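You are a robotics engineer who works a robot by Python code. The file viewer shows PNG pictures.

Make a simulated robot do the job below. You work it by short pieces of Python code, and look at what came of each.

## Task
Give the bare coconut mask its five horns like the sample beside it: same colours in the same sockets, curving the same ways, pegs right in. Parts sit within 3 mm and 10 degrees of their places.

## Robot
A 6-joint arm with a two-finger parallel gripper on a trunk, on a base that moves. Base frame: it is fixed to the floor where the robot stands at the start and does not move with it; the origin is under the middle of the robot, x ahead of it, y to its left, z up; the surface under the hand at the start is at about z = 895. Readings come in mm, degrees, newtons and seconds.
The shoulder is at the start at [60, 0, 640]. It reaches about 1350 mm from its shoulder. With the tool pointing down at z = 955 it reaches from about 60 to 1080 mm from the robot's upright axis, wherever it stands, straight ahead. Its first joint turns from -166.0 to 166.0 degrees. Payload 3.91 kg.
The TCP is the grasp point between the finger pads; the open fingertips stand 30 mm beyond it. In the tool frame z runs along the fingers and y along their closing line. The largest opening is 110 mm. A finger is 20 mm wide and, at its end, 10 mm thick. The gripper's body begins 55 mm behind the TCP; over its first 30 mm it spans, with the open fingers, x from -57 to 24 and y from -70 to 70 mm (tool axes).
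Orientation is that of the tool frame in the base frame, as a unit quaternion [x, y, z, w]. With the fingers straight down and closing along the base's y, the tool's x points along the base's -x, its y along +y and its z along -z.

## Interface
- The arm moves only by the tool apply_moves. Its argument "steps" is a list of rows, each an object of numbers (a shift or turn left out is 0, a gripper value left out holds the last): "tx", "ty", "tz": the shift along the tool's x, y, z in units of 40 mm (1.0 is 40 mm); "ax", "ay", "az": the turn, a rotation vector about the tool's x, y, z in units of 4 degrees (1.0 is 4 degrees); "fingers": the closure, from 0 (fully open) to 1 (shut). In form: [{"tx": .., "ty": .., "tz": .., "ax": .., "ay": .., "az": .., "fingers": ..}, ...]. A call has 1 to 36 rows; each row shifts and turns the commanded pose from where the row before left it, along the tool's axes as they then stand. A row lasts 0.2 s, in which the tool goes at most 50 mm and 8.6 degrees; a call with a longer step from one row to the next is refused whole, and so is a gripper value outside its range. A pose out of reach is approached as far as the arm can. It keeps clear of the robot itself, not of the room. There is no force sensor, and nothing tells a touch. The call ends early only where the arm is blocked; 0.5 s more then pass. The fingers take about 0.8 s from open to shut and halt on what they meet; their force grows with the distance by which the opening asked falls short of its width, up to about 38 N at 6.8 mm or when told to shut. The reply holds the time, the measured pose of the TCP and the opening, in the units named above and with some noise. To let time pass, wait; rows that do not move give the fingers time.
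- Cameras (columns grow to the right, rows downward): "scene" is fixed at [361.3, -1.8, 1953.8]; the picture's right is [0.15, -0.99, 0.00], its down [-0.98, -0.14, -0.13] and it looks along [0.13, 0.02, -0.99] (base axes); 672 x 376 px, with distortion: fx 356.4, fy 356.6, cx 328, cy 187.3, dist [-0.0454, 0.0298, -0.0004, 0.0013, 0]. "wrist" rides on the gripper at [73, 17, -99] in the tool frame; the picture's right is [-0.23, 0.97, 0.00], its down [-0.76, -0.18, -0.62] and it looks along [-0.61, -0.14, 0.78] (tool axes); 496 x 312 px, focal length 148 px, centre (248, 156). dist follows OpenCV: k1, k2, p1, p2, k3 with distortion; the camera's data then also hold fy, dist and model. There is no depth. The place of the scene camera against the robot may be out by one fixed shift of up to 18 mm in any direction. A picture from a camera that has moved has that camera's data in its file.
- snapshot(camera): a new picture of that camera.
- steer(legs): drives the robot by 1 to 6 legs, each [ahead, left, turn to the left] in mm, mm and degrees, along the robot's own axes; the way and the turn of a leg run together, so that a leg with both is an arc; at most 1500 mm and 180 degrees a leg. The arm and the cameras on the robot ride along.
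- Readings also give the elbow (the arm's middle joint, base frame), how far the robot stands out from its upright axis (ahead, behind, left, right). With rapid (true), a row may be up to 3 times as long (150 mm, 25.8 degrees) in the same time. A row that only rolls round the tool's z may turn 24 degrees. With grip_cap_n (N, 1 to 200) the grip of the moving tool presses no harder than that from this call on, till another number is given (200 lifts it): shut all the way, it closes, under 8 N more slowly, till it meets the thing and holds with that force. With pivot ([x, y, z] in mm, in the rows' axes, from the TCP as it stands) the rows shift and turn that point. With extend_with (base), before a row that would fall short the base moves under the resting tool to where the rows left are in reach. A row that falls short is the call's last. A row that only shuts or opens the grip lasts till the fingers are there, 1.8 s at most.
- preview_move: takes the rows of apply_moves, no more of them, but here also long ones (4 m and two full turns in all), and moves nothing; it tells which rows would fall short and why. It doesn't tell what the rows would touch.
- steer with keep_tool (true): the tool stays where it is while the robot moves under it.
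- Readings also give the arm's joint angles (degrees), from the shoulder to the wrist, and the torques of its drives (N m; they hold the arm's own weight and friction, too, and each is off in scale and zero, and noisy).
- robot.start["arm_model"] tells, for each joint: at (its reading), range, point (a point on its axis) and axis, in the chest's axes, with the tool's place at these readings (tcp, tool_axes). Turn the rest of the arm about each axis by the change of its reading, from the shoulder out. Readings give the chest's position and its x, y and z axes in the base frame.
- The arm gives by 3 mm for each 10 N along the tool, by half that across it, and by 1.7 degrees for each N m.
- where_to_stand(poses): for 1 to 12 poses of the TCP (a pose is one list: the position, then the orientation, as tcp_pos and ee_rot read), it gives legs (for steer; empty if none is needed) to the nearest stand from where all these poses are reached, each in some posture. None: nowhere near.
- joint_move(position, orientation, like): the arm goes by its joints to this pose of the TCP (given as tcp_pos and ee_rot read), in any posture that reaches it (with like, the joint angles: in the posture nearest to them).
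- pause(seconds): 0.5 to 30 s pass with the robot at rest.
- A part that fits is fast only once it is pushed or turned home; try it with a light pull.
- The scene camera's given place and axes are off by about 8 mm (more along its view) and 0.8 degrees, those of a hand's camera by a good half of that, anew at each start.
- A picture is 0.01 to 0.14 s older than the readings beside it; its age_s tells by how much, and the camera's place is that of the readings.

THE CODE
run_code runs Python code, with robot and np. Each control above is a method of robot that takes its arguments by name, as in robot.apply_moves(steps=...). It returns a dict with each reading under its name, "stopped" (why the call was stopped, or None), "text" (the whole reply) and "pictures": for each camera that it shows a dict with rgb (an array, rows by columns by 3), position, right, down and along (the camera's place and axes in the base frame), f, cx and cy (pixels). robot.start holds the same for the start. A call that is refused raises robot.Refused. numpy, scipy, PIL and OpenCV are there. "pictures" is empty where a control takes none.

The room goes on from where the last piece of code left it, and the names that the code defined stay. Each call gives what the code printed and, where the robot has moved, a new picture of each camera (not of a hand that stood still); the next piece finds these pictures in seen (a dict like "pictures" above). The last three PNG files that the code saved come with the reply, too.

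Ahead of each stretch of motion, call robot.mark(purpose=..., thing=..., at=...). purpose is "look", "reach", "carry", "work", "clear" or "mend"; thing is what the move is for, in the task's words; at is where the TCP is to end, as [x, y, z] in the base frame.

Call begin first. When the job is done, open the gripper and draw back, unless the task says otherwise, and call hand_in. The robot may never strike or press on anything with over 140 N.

Request:
begin()

```text
The code runs in /workdir/runs/start0.
time_s: 0.0
tcp_pos: [625.3, 195.9, 1171.3]
ee_rot: [0.001, 1.0, -0.001, 0.001]
finger_gap: 109.7
joint angles: [-19.1, 1.7, 0.0, 77.5, -0.1, 100.5, 19.2]
joint torques: [-3.81, -25.82, 1.6, -19.9, 0.15, -0.14, 0.13]
elbow: [121.3, 22.4, 1230.3]
robot x, y, heading: [0.2, 2.9, -0.1]
stands out: [738.0, 305.0, 305.0, 305.0]
chest position: [61.5, 0.7, 638.0]
chest axes: [[1.0, 0.0, -0.003], [0.0, 1.0, -0.0007], [0.003, 0.0007, 1.0]]
at 0 s; pictures: scene, wrist
```

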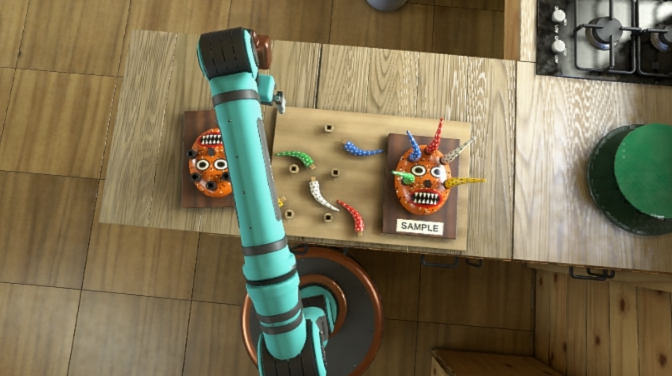

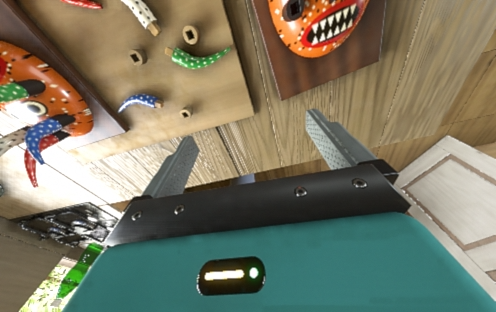

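```python
import cv2, pickle
from PIL import Image
st=robot.start
for k,v in st.items():
    if k!='pictures': print(k,v)
for c,p in st['pictures'].items():
    print(c,{k:v for k,v in p.items() if k!='rgb'})
def up(rgb,box,s,name):
    x0,y0,x1,y1=box
    im=cv2.resize(np.ascontiguousarray(rgb[y0:y1,x0:x1]),None,fx=s,fy=s,interpolation=cv2.INTER_CUBIC)
    Image.fromarray(im).save(name)
up(st['pictures']['scene']['rgb'],(170,90,340,250),7,'a.png')
up(st['pictures']['scene']['rgb'],(320,90,500,250),7,'b.png')
up(st['pictures']['wrist']['rgb'],(0,0,496,312),3,'c.png')
```

```text
stopped None
text time_s: 0.0
tcp_pos: [625.3, 195.9, 1171.3]
ee_rot: [0.001, 1.0, -0.001, 0.001]
finger_gap: 109.7
joint angles: [-19.1, 1.7, 0.0, 77.5, -0.1, 100.5, 19.2]
joint torques: [-3.81, -25.82, 1.6, -19.9, 0.15, -0.14, 0.13]
elbow: [121.3, 22.4, 1230.3]
robot x, y, heading: [0.2, 2.9, -0.1]
stands out: [738.0, 305.0, 305.0, 305.0]
chest position: [61.5, 0.7, 638.0]
chest axes: [[1.0, 0.0, -0.003], [0.0, 1.0, -0.0007], [0.003, 0.0007, 1.0]]
time_s 0.0
tcp_pos [625.3, 195.9, 1171.3]
ee_rot [0.001, 1.0, -0.001, 0.001]
finger_gap 109.7
joint angles [-19.1, 1.7, 0.0, 77.5, -0.1, 100.5, 19.2]
joint torques [-3.81, -25.82, 1.6, -19.9, 0.15, -0.14, 0.13]
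elbow [121.3, 22.4, 1230.3]
robot x, y, heading [0.2, 2.9, -0.1]
stands out [738.0, 305.0, 305.0, 305.0]
chest position [61.5, 0.7, 638.0]
chest axes [[1.0, 0.0, -0.003], [0.0, 1.0, -0.0007], [0.003, 0.0007, 1.0]]
arm_model {'at': [-19.14, 1.73, 0.0, 77.5, -0.14, 100.49, 19.15], 'range': [[-164.0, 164.0], [-84.0, 118.0], [0.0, 0.0], [2.0, 147.0], [-164.0, 164.0], [-115.0, 115.0], [-172.0, 172.0]], 'point': [[-1.5, -0.3, -149.3], [-1.9, -0.5, 0.7], [2.6, 1.2, 178.5], [56.9, 20.2, 592.0], [211.0, 73.7, 670.7], [556.1, 193.5, 741.3], [556.7, 193.5, 671.3]], 'axis': [[0.003, 0.0007, -1.0], [-0.3279, 0.9447, -0.0003], [0.0, 0.0, 0.0], [-0.3279, 0.9447, -0.0003], [0.9275, 0.322, 0.1899], [-0.3274, 0.9449, -0.0027], [0.0084, 0.0001, -1.0]], 'slides': [False, False, False, False, False, False, False], 'tcp': [557.9, 193.5, 536.3], 'tool_axes': [[-1.0, 0.0007, -0.0084], [0.0007, 1.0, 0.0001], [0.0084, 0.0001, -1.0]]}
scene {'position': array([ 3.6130e+02, -1.8000e+00,  1.9538e+03]), 'right': array([ 0.1461, -0.9893,  0.    ]), 'down': array([-0.981 , -0.1448, -0.1288]), 'along': array([ 0.1274,  0.0188, -0.9917]), 'f': 356.4, 'cx': 328.0, 'cy': 187.3, 'fy': 356.6, 'dist': array([-0.0454,  0.0298, -0.0004,  0.0013,  0.    ]), 'model': 'radial', 'age_s': 0.109}
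wrist {'position': array([ 552.5,  212.1, 1271.2]), 'right': array([ 2.299e-01,  9.732e-01, -6.000e-04]), 'down': array([ 0.7598, -0.1791,  0.625 ]), 'along': array([ 0.6082, -0.1441, -0.7806]), 'f': 148.4, 'cx': 248.0, 'cy': 156.0, 'age_s': 0.087}
at 0 s; pictures: a.png, b.png, c.png
```

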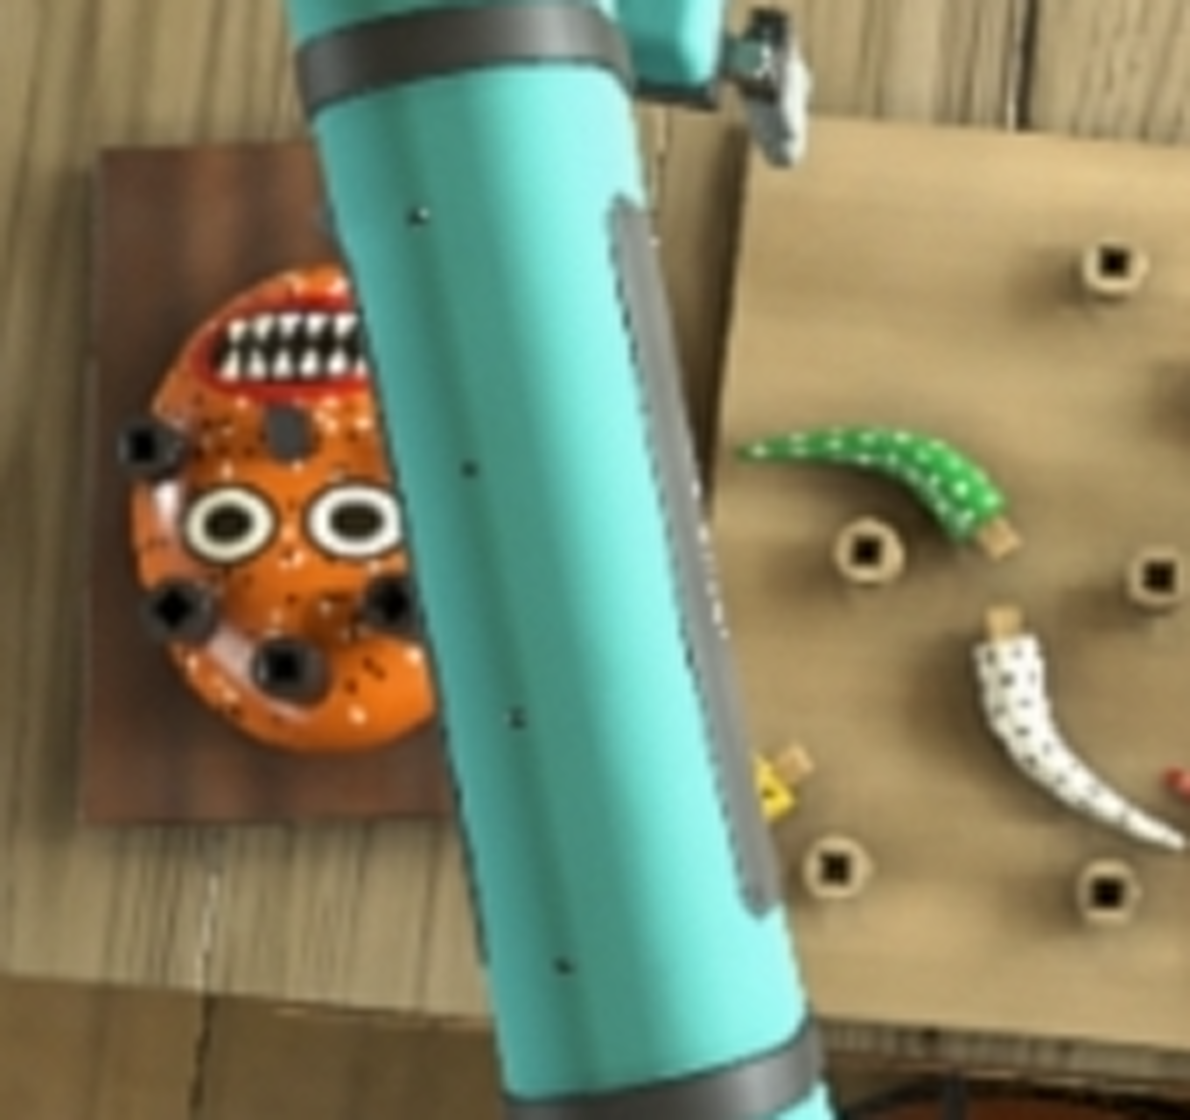

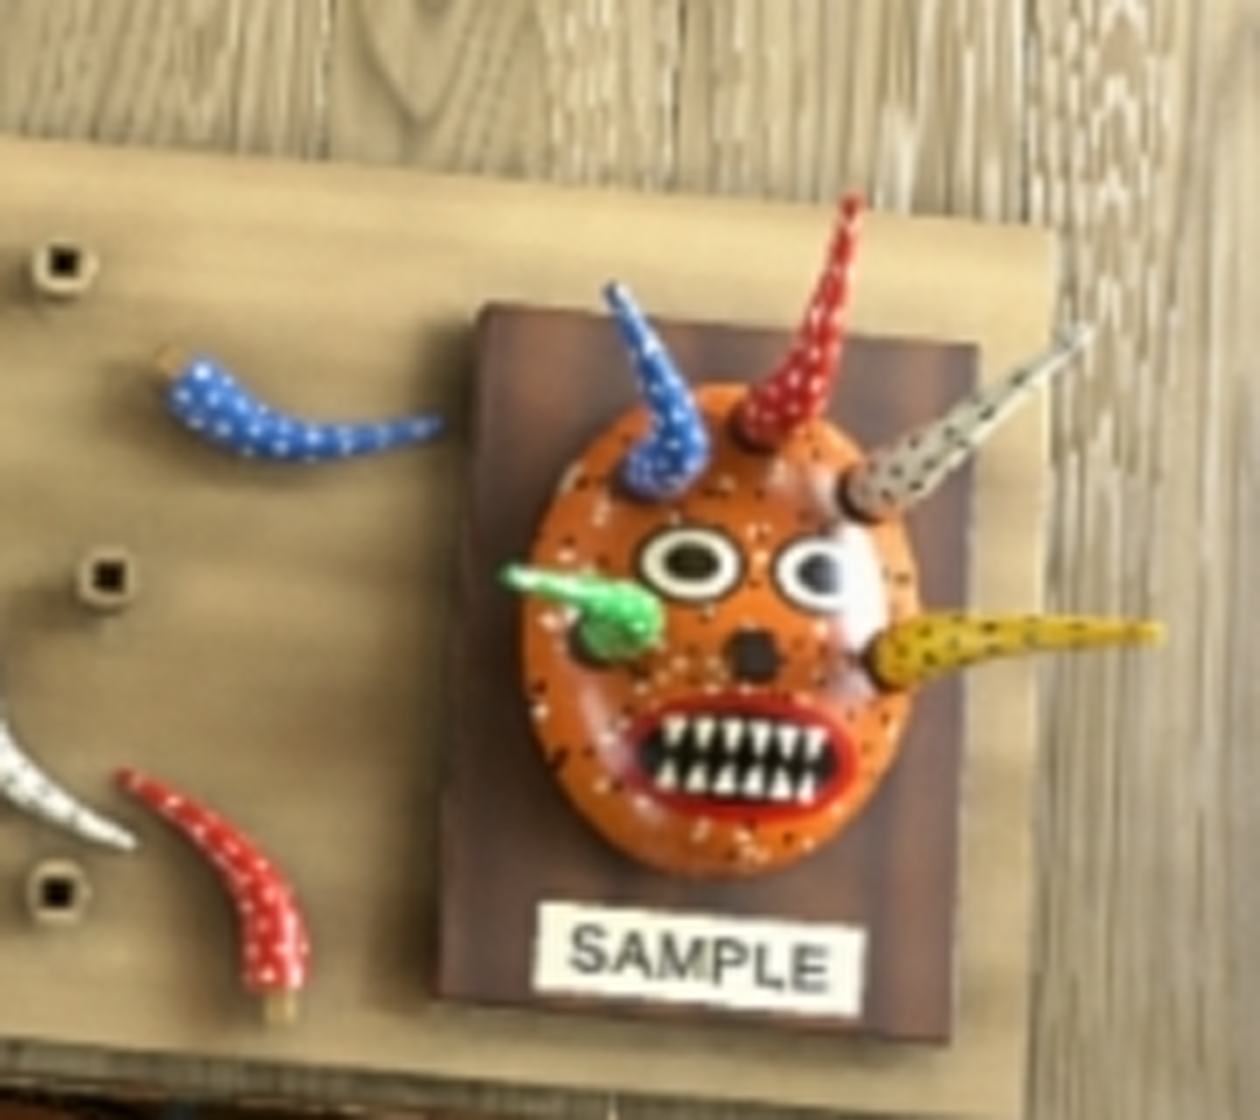

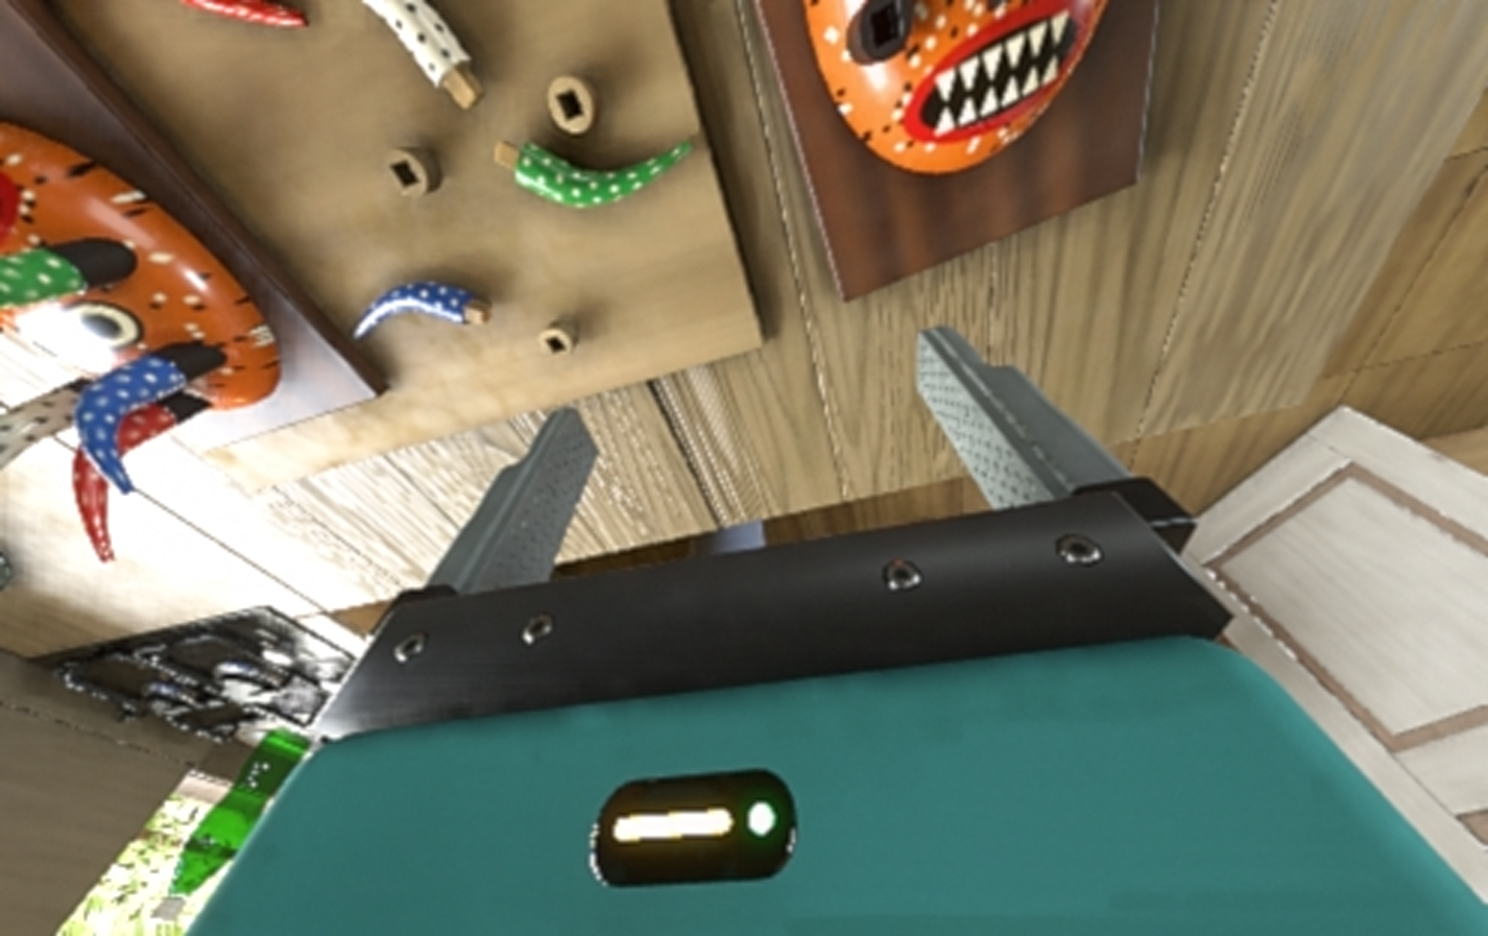

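```python
from scipy.spatial.transform import Rotation as Rot
from scipy.optimize import least_squares
np.set_printoptions(precision=2,suppress=True,linewidth=160)
def snap(cam,n=6):
    ps=[];rs=[]
    for i in range(n):
        r=robot.snapshot(camera=cam); ps.append(r['pictures'][cam]); rs.append(r)
    p=dict(ps[0]); p['all']=[q['rgb'] for q in ps]
    p['rgb']=np.clip(np.mean([q['rgb'].astype(float) for q in ps],0)+.5,0,255).astype(np.uint8)
    for k in ['position','right','down','along']:
        p[k]=np.mean([q[k] for q in ps],0)
    p['poss']=np.array([q['position'] for q in ps])
    p['rs']=[{k:v for k,v in r.items() if k!='pictures'} for r in rs]
    return p
S0=snap('scene');W0=snap('wrist')
print(W0['rs'][0]); print(W0['poss'])
print(np.std(np.array(S0['all']).astype(float),0).mean(),np.std(np.array(W0['all']).astype(float),0).mean())
up(S0['rgb'],(170,90,340,250),7,'a.png')
up(S0['rgb'],(370,100,500,250),8,'b.png')
up(W0['rgb'],(0,0,400,200),4,'c.png')
```

```text
{'stopped': None, 'text': 'taken', 'taken': ''}
[[ 552.5  212.1 1271.2]
 [ 552.5  212.1 1271.2]
 [ 552.5  212.1 1271.2]
 [ 552.5  212.1 1271.2]
 [ 552.5  212.1 1271.2]
 [ 552.5  212.1 1271.2]]
0.662842919480644 2.3551112528045244
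at 0 s; pictures: a.png, b.png, c.png
```

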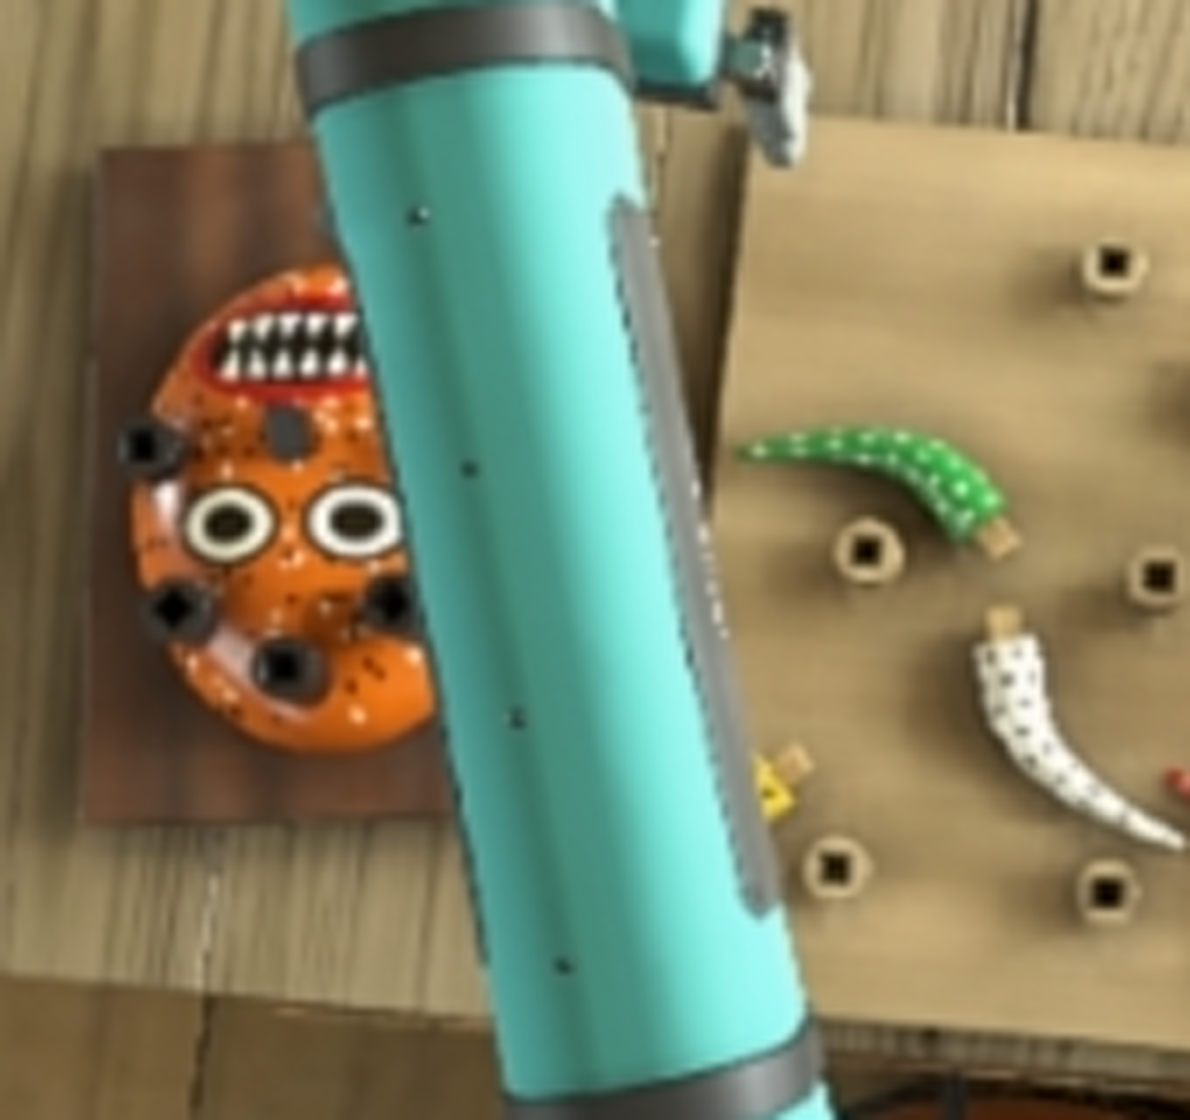

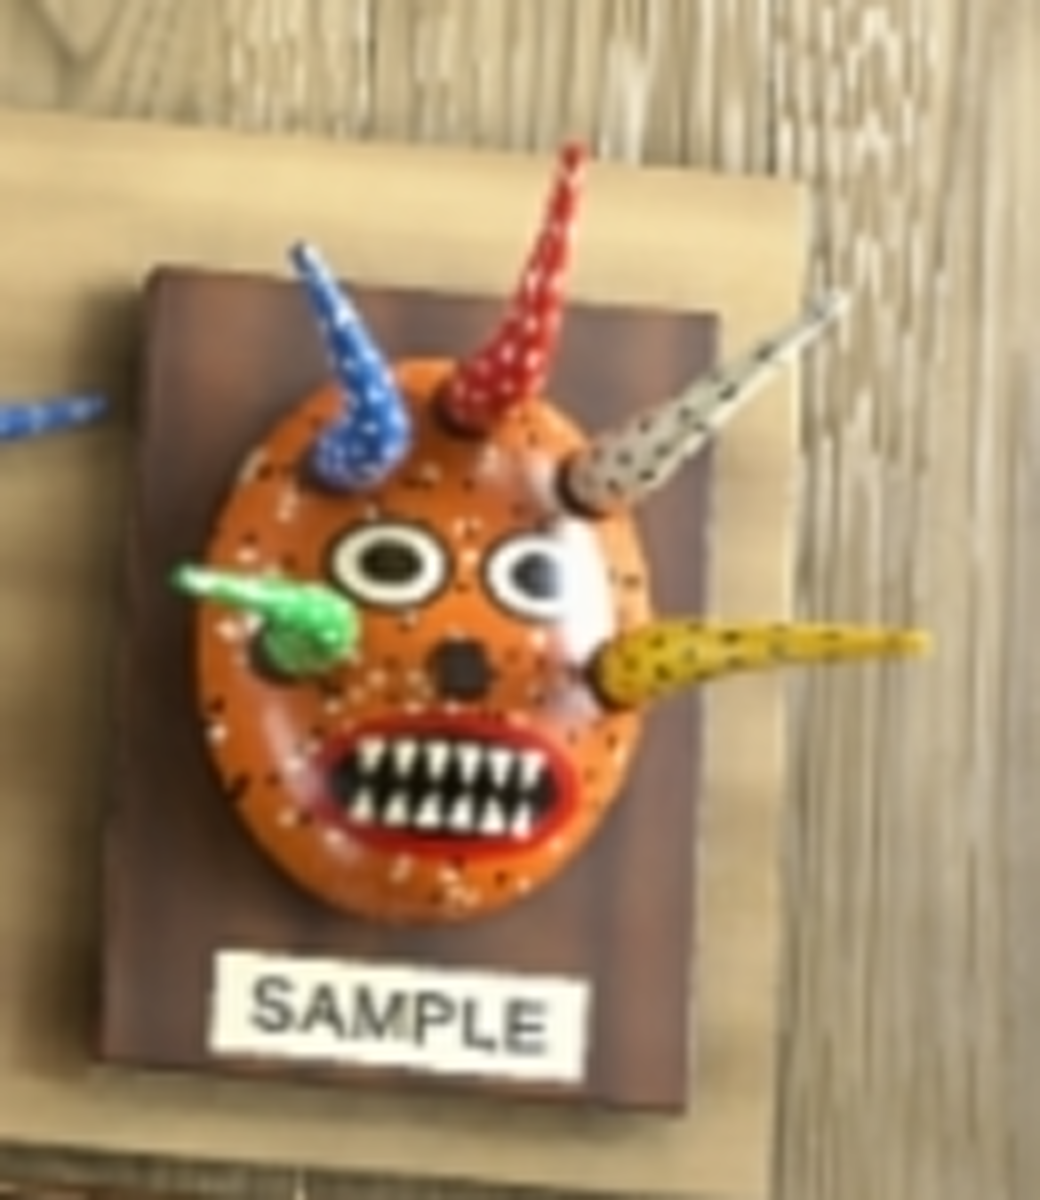

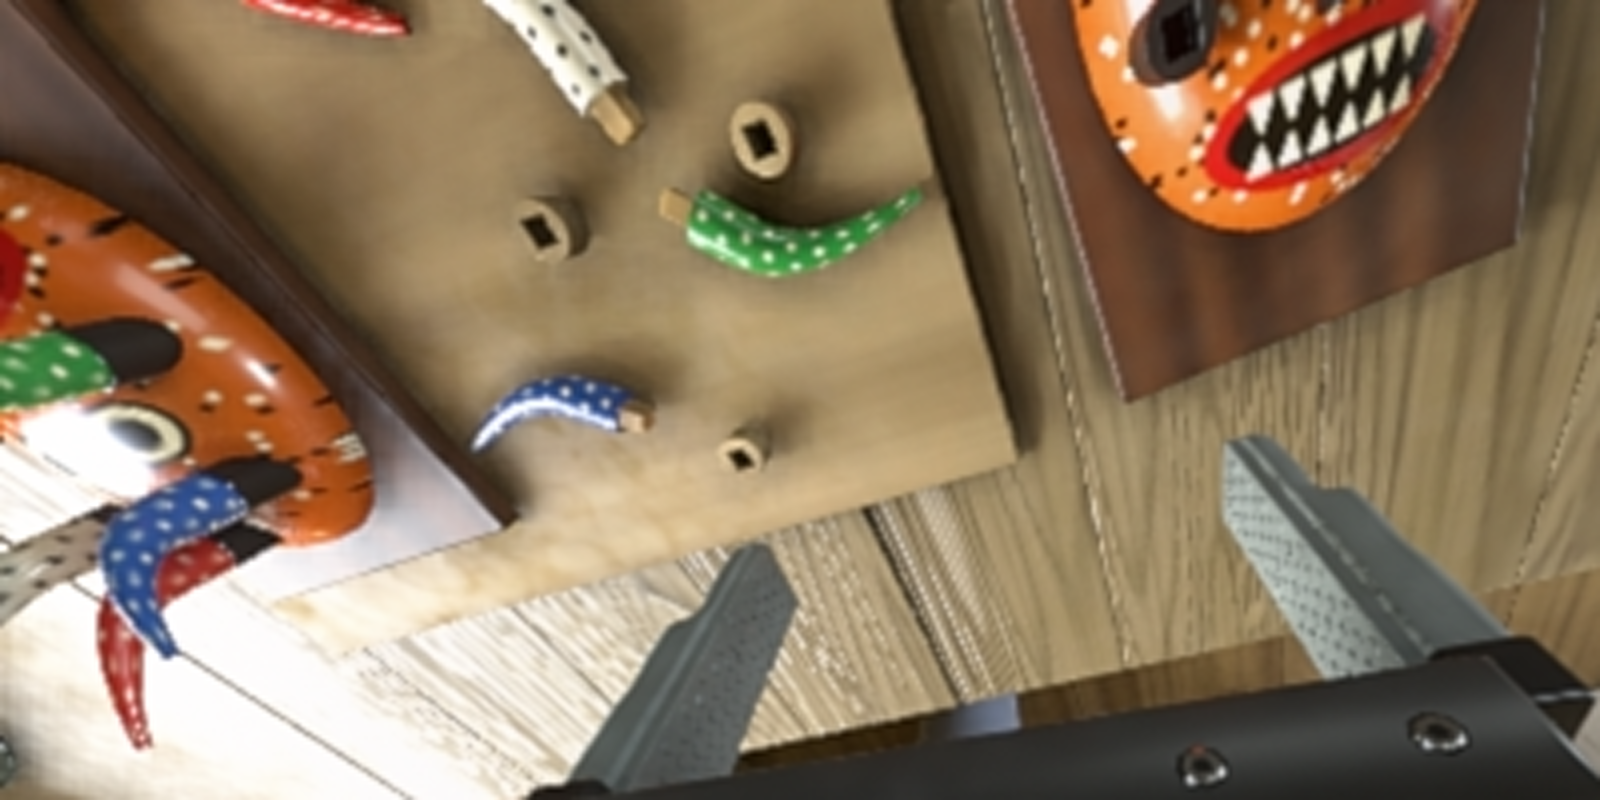

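```python
def camR(p):
    R=np.array([p['right'],p['down'],p['along']]).T
    u,s,vt=np.linalg.svd(R); return u@vt
def proj(p,X):
    X=np.atleast_2d(X); c=(X-p['position'])@camR(p)
    x=c[:,0]/c[:,2]; y=c[:,1]/c[:,2]
    if 'dist' in p:
        k1,k2,p1,p2,k3=p['dist']; r2=x*x+y*y; d=1+k1*r2+k2*r2**2+k3*r2**3
        x,y=x*d+2*p1*x*y+p2*(r2+2*x*x), y*d+p1*(r2+2*y*y)+2*p2*x*y
    return np.c_[p['f']*x+p['cx'],p.get('fy',p['f'])*y+p['cy']]
def ray(p,uv):
    x=(uv[0]-p['cx'])/p['f']; y=(uv[1]-p['cy'])/p.get('fy',p['f'])
    if 'dist' in p:
        x,y=cv2.undistortPoints(np.array([[[x,y]]],float),np.eye(3),np.array(p['dist']))[0,0]
    d=camR(p)@np.array([x,y,1]); return d/np.linalg.norm(d)
def onz(p,uv,z):
    d=ray(p,uv); return p['position']+d*(z-p['position'][2])/d[2]
def tri(obs):
    A=np.zeros((3,3));b=np.zeros(3)
    for p,uv in obs:
        d=ray(p,uv);M=np.eye(3)-np.outer(d,d);A+=M;b+=M@p['position']
    X=np.linalg.solve(A,b)
    return X,[ (proj(p,X)[0]-uv) for p,uv in obs]
a=lambda x,y:np.array([170+x/7,90+y/7]); b=lambda x,y:np.array([320+x/7,90+y/7]); c=lambda x,y:np.array([x/4,y/4])
pts={'h1':(a(1114,262),c(741,457)),'h2':(a(867,551),c(762,140)),'h3':(a(1158,577),c(540,231)),
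'gtip':(a(738,454),c(922,192)),'gpeg':(a(1006,550),c(662,203)),'wpeg':(a(1004,606),c(630,138)),'btip':(b(443,425),c(473,450)),'rtip':(b(117,773),c(411,30)),
'matc':(a(752,112),c(1016,459)),'plinth':(a(102,151),c(1516,242)),'splinth':(b(485,306),c(502,527)),'sbtip':(b(612,285),c(172,655)),'srtip':(b(853,197),c(143,748))}
for k,(u,v) in pts.items():
    X,e=tri([(S0,u),(W0,v)]); print(k,X,np.array(e).ravel())
```

```text
h1 [659.45  39.61 946.24] [-0.24  1.96  0.94  2.47]
h2 [527.94 120.81 957.07] [ 0.03 -0.03  0.01 -0.09]
h3 [534.87   3.02 946.58] [-0.24  0.46  0.21  0.97]
gtip [559.7  179.42 957.52] [-0.02  0.02 -0.01  0.05]
gpeg [537.4   65.63 950.36] [-0.05  0.08  0.02  0.18]
wpeg [514.49  63.39 946.95] [-0.15  0.22  0.03  0.56]
btip [ 621.87 -127.53  925.09] [-0.24  1.01  0.62  1.28]
rtip [459.51 -13.05 925.94] [ 0.09 -0.11 -0.06 -0.33]
matc [697.18 195.94 952.23] [0.52 2.94 1.75 3.4 ]
plinth [679.39 524.14 828.97] [-0.01  1.94 -0.02  2.75]
splinth [ 669.7  -137.43  936.79] [-0.26  1.84  1.11  2.  ]
sbtip [ 639.19 -161.88 1085.82] [-0.2   1.75  1.92  2.28]
srtip [ 684.81 -245.35 1083.8 ] [-0.13  2.03  2.    2.12]
at 0 s; pictures: none, as the robot has not moved
```

```python
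def ortho(p,z,xr,yr,res=1.0):
    xs=np.arange(xr[1],xr[0],-res); ys=np.arange(yr[1],yr[0],-res)
    Xg,Yg=np.meshgrid(xs,ys,indexing='ij')
    P=np.c_[Xg.ravel(),Yg.ravel(),np.full(Xg.size,z)]
    uv=proj(p,P)-0.5
    dep=((P-p['position'])@camR(p))[:,2]; uv[dep<1]=-100
    return cv2.remap(p['rgb'],uv[:,0].reshape(Xg.shape).astype(np.float32),uv[:,1].reshape(Xg.shape).astype(np.float32),cv2.INTER_CUBIC)
o1=ortho(S0,895,(280,1000),(-450,750));o2=ortho(W0,895,(280,1000),(-450,750))
Image.fromarray(np.vstack([o1,o2])).save('a.png')
AM=st['arm_model']
chest=np.array(st['chest position']); CA=np.array(st['chest axes'])
at=np.array(AM['at']); JP=np.array(AM['point']); JA=np.array(AM['axis']); JR=np.array(AM['range'])
def fk(q,full=False):
    R=np.eye(3);t=np.zeros(3);pts=[]
    for i in range(7):
        pts.append(R@JP[i]+t)
        if i==2: continue
        Ri=Rot.from_rotvec(JA[i]/np.linalg.norm(JA[i])*np.radians(q[i]-at[i])).as_matrix()
        t=t+R@(JP[i]-Ri@JP[i]); R=R@Ri
    p=R@np.array(AM['tcp'])+t; T=R@np.array(AM['tool_axes']).T
    if full: return chest+CA.T@p, CA.T@T, [chest+CA.T@x for x in pts]
    return chest+CA.T@p, CA.T@T
print(fk(at))
```

```text
(array([ 621.01,  194.58, 1172.49]), array([[-1.  ,  0.  ,  0.01],
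       [ 0.  ,  1.  , -0.  ],
       [-0.01, -0.  , -1.  ]]))
at 0 s; pictures: a.png
```

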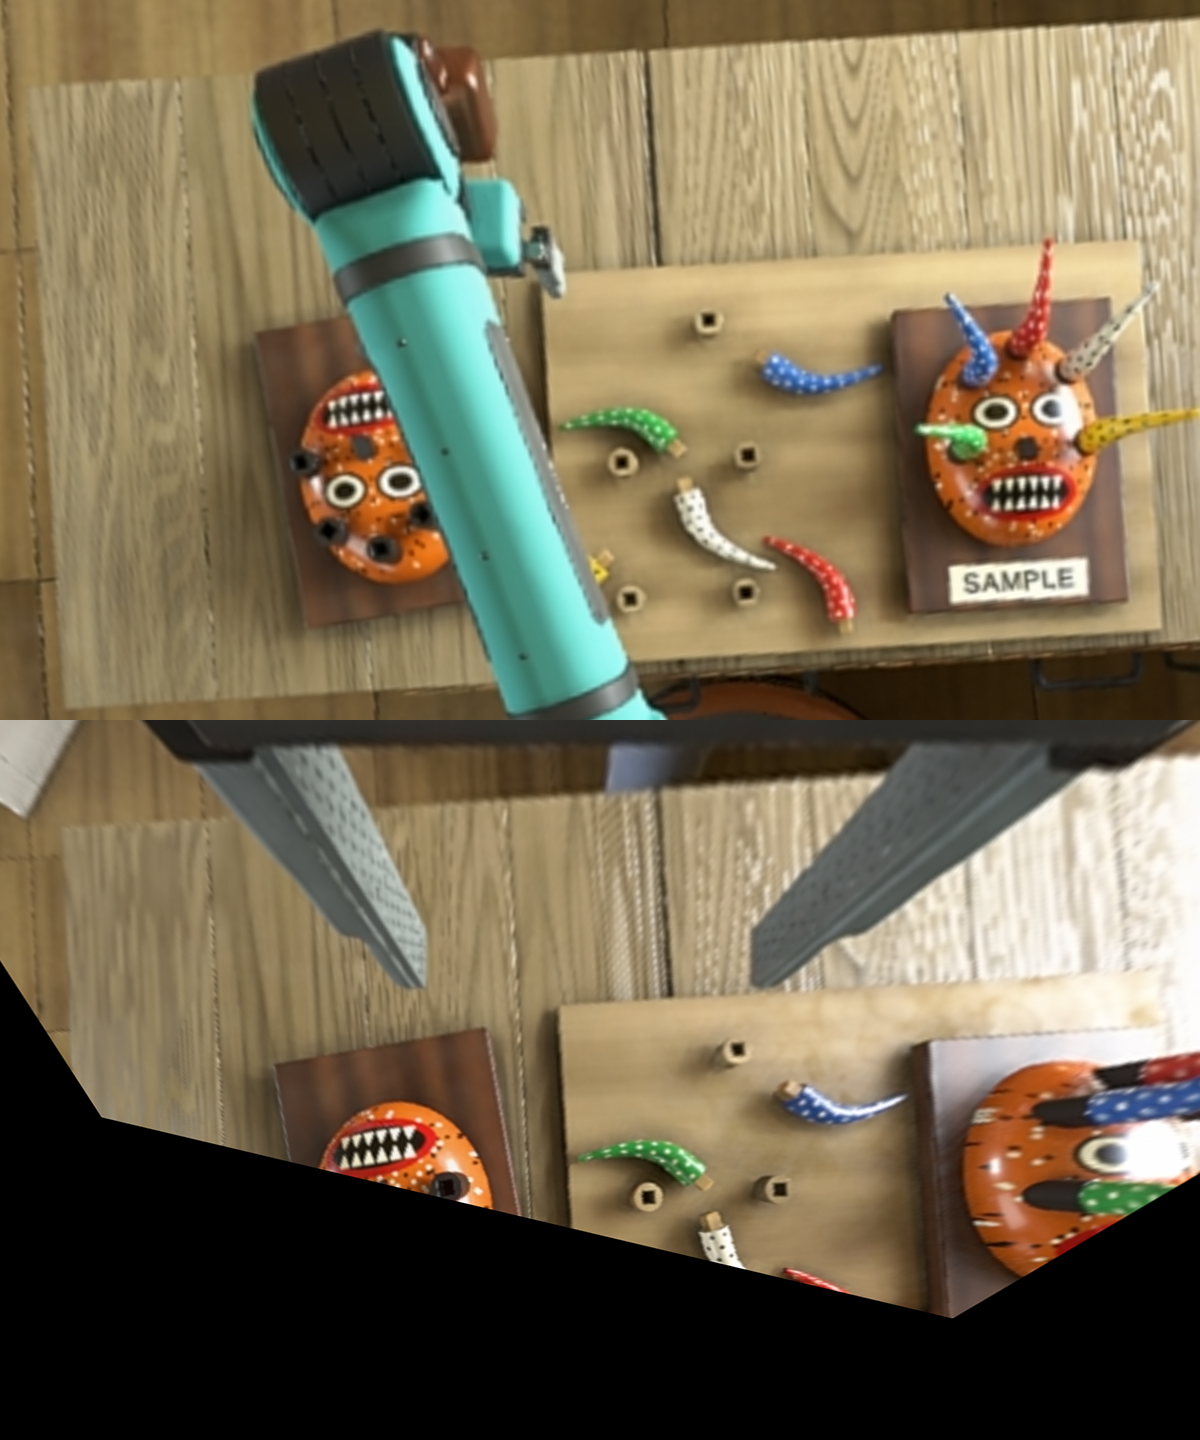

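```python
Z=np.array([0,0,1.])
def unit(v): v=np.array(v,float); return v/np.linalg.norm(v)
def hz(deg): return np.array([np.cos(np.radians(deg)),np.sin(np.radians(deg)),0])
def toolR(a,n,th):
    t=np.radians(th); z=-n*np.cos(t)-a*np.sin(t); x=-a*np.cos(t)+n*np.sin(t); return np.array([x,np.cross(z,x),z]).T
idx=[0,1,3,4,5,6]
def ik(p,R,q0,off=np.zeros(3)):
    def f(x):
        q=np.zeros(7);q[idx]=x; pp,RR=fk(q)
        return np.r_[pp+off-p,200*Rot.from_matrix(RR@R.T).as_rotvec()]
    r=least_squares(f,np.array(q0)[idx]); q=np.zeros(7);q[idx]=r.x
    q[[4,5,6]]=(q[[4,5,6]]+180)%360-180
    return q,r.cost
def okq(q): return all(JR[i,0]<=q[i]<=JR[i,1] for i in idx)
off=np.array([-13,-17,0])
H={'yellow':(a(778,778),a(794,762),None),'white':(a(1008,642),a(1004,606),None),'red':(b(277,988),b(282,1022),0),'blue':(b(187,378),b(165,357),0),'green':(a(982,520),a(1006,550),0)}
Hp={}
for k,(u,v,_) in H.items():
    P=onz(S0,u,915)+off;Q=onz(S0,v,915)+off; d=P-Q; Hp[k]=(P,np.degrees(np.arctan2(d[1],d[0]))); print(k,Hp[k])
SK={'yellow':(onz(S0,a(142,446),985)+off,100),'white':(onz(S0,a(173,608),985)+off,145),'red':(onz(S0,a(285,667),985)+off,190),'blue':(onz(S0,a(392,605),985)+off,235),'green':(onz(W0,c(1180,40),985),280)}
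print(SK)
def seed(p,R):
    az=np.degrees(np.arctan2(p[1],p[0]-60)); return [-az,5,0,95,0,80,0]
for k in H:
  for th in (35,45,55):
    P,ang=Hp[k]; A=hz(ang); R=toolR(A,Z,th); p=P+A*12-R[:,2]*22
    q1,c1=ik(p,R,seed(p,R))
    P,ang=SK[k]; C=hz(ang); R=toolR(Z,np.cross(Z,C),th); p=P+Z*12-R[:,2]*22
    q2,c2=ik(p,R,seed(p,R))
    print(k,th,q1.round(),okq(q1),round(c1,2),q2.round(),okq(q2),round(c2,2))
```

```text
yellow (array([421.3 , 130.69, 915.  ]), np.float64(143.9118949538472))
white (array([492.15,  44.12, 915.  ]), np.float64(-165.02824298601024))
red (array([ 368.53, -108.19,  915.  ]), np.float64(16.22003841806285))
blue (array([618.91, -35.35, 915.  ]), np.float64(-126.17330071720743))
green (array([542.13,  62.92, 915.  ]), np.float64(46.841652165544076))
{'yellow': (array([510.07, 394.54, 985.  ]), 100), 'white': (array([447.6 , 369.32, 985.  ]), 145), 'red': (array([431.  , 320.56, 985.  ]), 190), 'blue': (array([461.5, 283. , 985. ]), 235), 'green': (array([538.86, 281.88, 985.  ]), 280)}
yellow 35 [-41. -26.   0. 130. -36.  71. -92.] True 0.0 [-54. -13.   0. 118. -55.  44.  74.] True 0.0
yellow 45 [-46. -26.   0. 133. -47.  73. -83.] True 0.0 [-51. -12.   0. 114. -39.  48.  60.] True 0.0
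yellow 55 [-51. -25.   0. 136. -58.  76. -74.] True 0.0 [-49. -10.   0. 110. -26.  55.  50.] True 0.0
white 35 [ -1. -29.   0. 132.  11.  43. 161.] True 0.0 [-38. -23.   0. 126.  32.  27. -40.] True 0.0
white 45 [  0. -32.   0. 136.  20.  33. 153.] True 0.0 [-39. -21.   0. 121.  19.  37. -27.] True 0.0
white 55 [  2. -34.   0. 141.  35.  24. 137.] True 0.0 [-40. -18.   0. 116.  12.  48. -20.] True 0.0
red 35 [  9. -13.   0. 121. -14. 104. -24.] True 0.0 [-19. -16.   0. 120.  57.  75. -97.] True 0.0
red 45 [  7.  -9.   0. 120. -17. 110. -23.] True 0.0 [-22. -16.   0. 117.  46.  73. -90.] True 0.0
red 55 [  6.  -6.   0. 121. -20. 117. -23.] False 0.0 [-26. -15.   0. 114.  35.  73. -82.] True 0.0
blue 35 [ 18.  -8.   0. 116.  37.  64.  94.] True 0.0 [ -18.   -0.    0.  106.   43.  109. -126.] True 0.0
blue 45 [ 21.  -8.   0. 119.  49.  64.  85.] True 0.0 [ -20.   -2.    0.  105.   36.  104. -125.] True 0.0
blue 55 [ 24.  -8.   0. 122.  61.  66.  75.] True 0.0 [ -22.   -4.    0.  104.   29.   99. -123.] True 0.0
green 35 [-16.   2.   0. 106. -17. 102. -30.] True 0.0 [ -25.   14.    0.   89.   16.  130. -160.] False 0.0
green 45 [-17.   5.   0. 105. -22. 109. -29.] True 0.0 [ -26.   11.    0.   89.   13.  123. -161.] False 0.0
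green 55 [-19.   8.   0. 105. -26. 116. -29.] False 0.0 [ -27.    8.    0.   90.   10.  115. -162.] True 0.0
at 0 s; pictures: none, as the robot has not moved
```

```python
def o2uv(p,col,row): return proj(p,np.array([1000-row,750-col,895.]))[0]
pairs={k:v for k,v in pts.items()}
pairs['tcorner']=(o2uv(S0,30,88),o2uv(W0,63,108))
pairs['plankend']=(o2uv(S0,647,52),o2uv(W0,658,70))
pairs['plank2']=(o2uv(S0,178,79),o2uv(W0,205,100))
pairs['matc2']=(o2uv(S0,1138,241),o2uv(W0,1158,248))
pairs['seye']=(b(688,562),c(140,437))
pairs['sblue']=(b(655,470),c(232,503))
pairs['mouth']=(a(205,355),c(1455,40))
del pairs['mouth']
def adj(p,x):
    q=dict(p); R=Rot.from_rotvec(np.radians(x[3:6])).as_matrix()@camR(p)
    q['position']=p['position']+x[:3]; q['right'],q['down'],q['along']=R.T; return q
keys=list(pairs)
def res(x):
    s=adj(S0,x[:6]); r=[x[:3]/15,x[3:6]/.8]
    for i,k in enumerate(keys):
        X=x[6+3*i:9+3*i]; r+=[(proj(s,X)[0]-pairs[k][0])/.6,(proj(W0,X)[0]-pairs[k][1])/.8]
        if k in('tcorner','plankend','plank2'): r.append([(X[2]-895)/2])
    return np.concatenate(r)
x0=np.r_[np.zeros(6),np.concatenate([tri([(S0,pairs[k][0]),(W0,pairs[k][1])])[0] for k in keys])]
r=least_squares(res,x0,loss='soft_l1'); print(r.x[:6],r.cost)
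for i,k in enumerate(keys): print(k,r.x[6+3*i:9+3*i])
S0c=adj(S0,r.x[:6])
```

```text
[  2.49   0.03 -20.97  -0.64   0.32   0.12] 5.09554341728942
h1 [660.87  29.01 925.06]
h2 [525.65 111.21 924.74]
h3 [532.46  -8.35 927.94]
gtip [561.12 173.76 905.25]
gpeg [535.58  54.5  924.94]
wpeg [511.29  52.51 923.12]
btip [ 620.36 -137.67  913.23]
rtip [455.44 -24.06 909.44]
matc [707.53 191.55 909.27]
plinth [648.63 460.41 917.08]
splinth [ 668.23 -146.62  927.04]
sbtip [ 636.32 -167.75 1081.76]
srtip [ 681.36 -249.2  1081.12]
tcorner [891.36 687.4  894.87]
plankend [930.58  90.6  894.78]
plank2 [900.42 545.2  894.95]
matc2 [ 745.   -387.29  907.37]
seye [ 563.87 -230.3   979.97]
sblue [ 600.03 -212.    984.91]
at 0 s; pictures: none, as the robot has not moved
```

```python
CMD={'p':np.array(st['tcp_pos']),'R':Rot.from_quat(st['ee_rot']).as_matrix(),'f':0.0}
CMD['R']=np.diag([-1.,1,-1])
LAST={'r':st}
CAMP=np.array([73,17,-99.])
R0m=Rot.from_quat(st['ee_rot']).as_matrix()
CAMR=R0m.T@camR(W0); print(CAMR.T, R0m.T@(W0['position']-st['tcp_pos']))
def simcam(p,R):
    Rc=R@CAMR; return dict(position=p+R@CAMP,right=Rc[:,0],down=Rc[:,1],along=Rc[:,2],f=148.4,cx=248.,cy=156.)
def yawtilt(xaz,tilt):
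    # tool x points horizontally to azimuth xaz, fingers lean 'tilt' toward that azimuth
    return toolR(-hz(xaz),Z,tilt)
def rows_from(poses,p0=None,R0=None):
    p=CMD['p'] if p0 is None else p0; R=CMD['R'] if R0 is None else R0; rows=[]
    for (pn,Rn,f) in poses:
        t=R.T@(pn-p)/40; w=np.degrees(Rot.from_matrix(R.T@Rn).as_rotvec())/4
        d=dict(tx=t[0],ty=t[1],tz=t[2],ax=w[0],ay=w[1],az=w[2])
        d={k:float(v) for k,v in d.items()}
        if f is not None: d['fingers']=float(f)
        rows.append(d); p,R=pn,Rn
    return rows
from scipy.interpolate import CubicSpline, PchipInterpolator
from scipy.spatial.transform import RotationSpline, Slerp
def path(wps,v=36,w=7,f=None,start=None,nmin=2,ease=True):
    # wps: list of (p,R); smooth path, sampled with soft start and stop
    P=[(CMD['p'],CMD['R']) if start is None else start]+[(np.array(p,float),R) for p,R in wps]
    d=[max(np.linalg.norm(P[i+1][0]-P[i][0])/v,np.degrees(Rot.from_matrix(P[i][1].T@P[i+1][1]).magnitude())/w,1e-3) for i in range(len(P)-1)]
    s=np.r_[0,np.cumsum(d)]
    ps=PchipInterpolator(s,np.array([x[0] for x in P])); rr=Rot.from_matrix(np.array([x[1] for x in P]))
    rs=RotationSpline(s,rr) if len(P)>2 else Slerp(s,rr)
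    u=np.linspace(0,s[-1],400); pp=ps(u); RR=rs(u)
    c=np.r_[0,np.cumsum(np.maximum(np.linalg.norm(np.diff(pp,axis=0),axis=1)/v,np.degrees((RR[:-1].inv()*RR[1:]).magnitude())/w)+1e-9)]
    n=max(nmin,int(np.ceil(c[-1]+(1.0 if ease else 0))))
    wt=np.ones(n)
    if ease and n>2: wt[0]=wt[-1]=.5
    cs=np.cumsum(wt)/wt.sum()*c[-1]; us=np.clip(np.interp(cs,c,u),0,s[-1]); us[-1]=s[-1]
    out=[(ps(x),rs(x).as_matrix(),None) for x in us]
    if f is not None: out=[(p,R,f) for p,R,_ in out]
    return out
def jcheck(poses,q0=None,verbose=False):
    q=np.array(LAST['r']['joint angles'] if q0 is None else q0,float); Q=[]
    for p,R,_ in poses:
        def fn(x):
            qq=np.zeros(7);qq[idx]=x; pp,RR=fk(qq)
            return np.r_[pp+np.array([4,1,-1])-p,200*Rot.from_matrix(RR@R.T).as_rotvec()]
        x=least_squares(fn,q[idx]).x; q=np.zeros(7);q[idx]=x; Q.append(q)
    Q=np.array(Q)
    if verbose: print(Q.round())
    print('jmin',Q.min(0).round(),'jmax',Q.max(0).round(),'maxstep',np.abs(np.diff(Q,axis=0)).max(0).round() if len(Q)>1 else 0,'ok',all(okq(q) for q in Q)); return Q
def go(poses,**kw):
    for i in range(0,len(poses),36):
        ch=poses[i:i+36]; r=robot.apply_moves(steps=rows_from(ch),**kw); LAST['r']=r
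        CMD['p'],CMD['R']=ch[-1][0],ch[-1][1]
        for x in ch:
            if x[2] is not None: CMD['f']=x[2]
        Rm=Rot.from_quat(r['ee_rot']).as_matrix()
        print('t',r['time_s'],'stopped',r['stopped'],'tcp',r['tcp_pos'],'err',np.array(r['tcp_pos'])-CMD['p'],'rot err',np.degrees(Rot.from_matrix(Rm@CMD['R'].T).as_rotvec()),'gap',r['finger_gap'],'q',r['joint angles'])
        if r['stopped']: print(r['text']); break
    return r
SKr={'yellow':onz(S0c,a(142,446),985),'white':onz(S0c,a(173,608),985),'red':onz(S0c,a(285,667),985),'blue':onz(S0c,a(392,605),985),'green':onz(W0,c(1180,40),985)}
print(SKr)
Y0=onz(S0c,a(778,778),921); print(Y0)
def simview(p,R,pts):
    cam=simcam(np.array(p,float),R); im=W0['rgb'].copy()
    for k,X in pts.items():
        u=proj(cam,X)[0]; cv2.circle(im,(int(u[0]),int(u[1])),4,(255,0,255),-1); cv2.putText(im,k,(int(u[0])+4,int(u[1])),0,.4,(255,255,255))
    print(cam['position']); return im
PP=dict(SKr);PP['Y']=Y0
V1=([540,290,1110],yawtilt(235,5));V2=([480,335,1065],yawtilt(280,18));Rg=yawtilt(324,45);V3=(Y0-Rg[:,2]*110,Rg)
Image.fromarray(np.hstack([simview(*v,PP) for v in (V1,V2,V3)])).save('a.png')
jcheck(path([V1,V2,V3]))
```

```text
[[-0.23  0.97 -0.  ]
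 [-0.76 -0.18 -0.62]
 [-0.61 -0.14  0.78]] [  72.63   15.85 -100.08]
{'yellow': array([514.99, 390.05, 985.  ]), 'white': array([454.34, 365.63, 985.  ]), 'red': array([438.33, 318.34, 985.  ]), 'blue': array([468.15, 281.89, 985.  ]), 'green': array([538.86, 281.88, 985.  ])}
[428.77 132.33 921.  ]
[ 489.31  247.25 1214.99]
[ 470.    293.8  1181.71]
[ 340.98  175.1  1120.4 ]
jmin [-55. -27.   0.  78. -45.  84. -83.] jmax [-20.   2.   0. 126.  -0. 101.  17.] maxstep [2. 4. 0. 5. 4. 2. 5.] ok True
at 0 s; pictures: a.png
```

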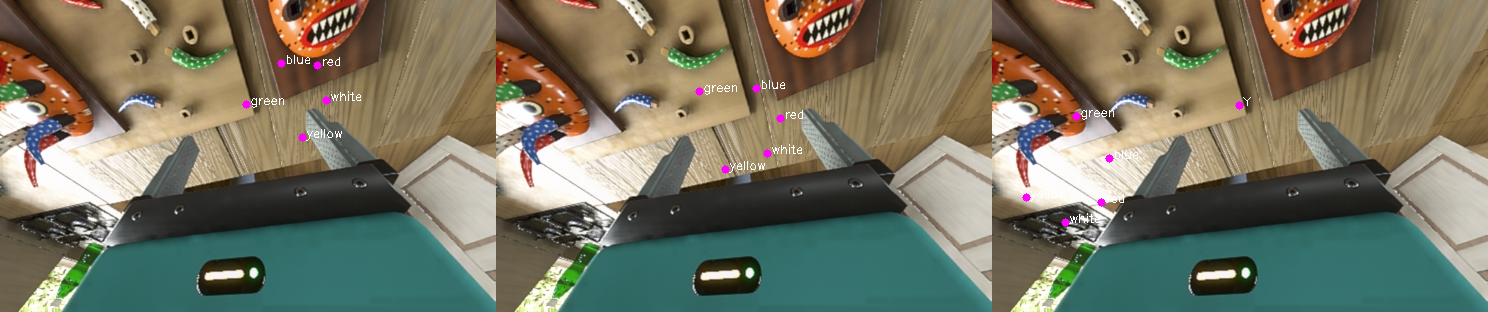

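```python
VIEWS={'W0':W0,'S0':S0}
W0['read']={k:v for k,v in st.items() if k!='pictures'}; W0['cmd']=(CMD['p'].copy(),CMD['R'].copy())
def shot(name,scene=True,n=6):
    w=snap('wrist',n); w['read']={k:v for k,v in LAST['r'].items() if k!='pictures'}; w['cmd']=(CMD['p'].copy(),CMD['R'].copy()); VIEWS['W'+name]=w
    if scene: VIEWS['S'+name]=snap('scene',3)
    R=Rot.from_quat(w['read']['ee_rot']).as_matrix()
    print('cam in tool(read)',R.T@(w['position']-w['read']['tcp_pos']),'cam in tool(cmd)',CMD['R'].T@(w['position']-CMD['p']),'rot vs read',np.degrees(Rot.from_matrix(R.T@camR(w)@CAMR.T).as_rotvec()),'vs cmd',np.degrees(Rot.from_matrix(CMD['R'].T@camR(w)@CAMR.T).as_rotvec()))
    return w
V1=(np.array([545,305,1095.]),yawtilt(232,4))
robot.mark(purpose='look',thing='sockets of the bare coconut mask, on the way to the yellow horn',at=V1[0].tolist())
r=go(path([V1])); print(r['pictures'].keys(), r['text'])
W1=shot('1'); 
if 'wrist' in r['pictures']: print(r['pictures']['wrist']['position'],W1['position'])
up(W1['rgb'],(100,0,420,200),5,'a.png')
```

```text
t 3.1 stopped None tcp [544.3, 303.6, 1095.5] err [-0.7 -1.4  0.5] rot err [-0.12 -0.49 -0.39] gap 109.7 q [-32.8, -1.0, 0.0, 88.7, -1.7, 95.8, -19.1]
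dict_keys([]) time_s: 3.1
tcp_pos: [544.3, 303.6, 1095.5]
ee_rot: [-0.435, 0.9, -0.018, -0.028]
finger_gap: 109.7
joint angles: [-32.8, -1.0, 0.0, 88.7, -1.7, 95.8, -19.1]
joint torques: [-4.19, -24.56, 1.99, -20.38, 0.16, -0.04, 0.1]
elbow: [88.4, 18.9, 1234.9]
joints allow a turn about the tool's z of: [190.0, -150.0]
robot x, y, heading: [0.2, 2.9, -0.1]
stands out: [644.0, 305.0, 418.0, 305.0]
chest position: [61.3, 0.9, 638.0]
chest axes: [[1.0, 0.0, -0.0026], [0.0, 1.0, -0.001], [0.0026, 0.001, 1.0]]
cam in tool(read) [ 72.67  16.78 -98.45] cam in tool(cmd) [ 74.47  17.75 -98.44] rot vs read [-0.01  0.16 -0.28] vs cmd [ 0.43 -0.05  0.14]
at 3 s; pictures: scene, wrist, a.png
```

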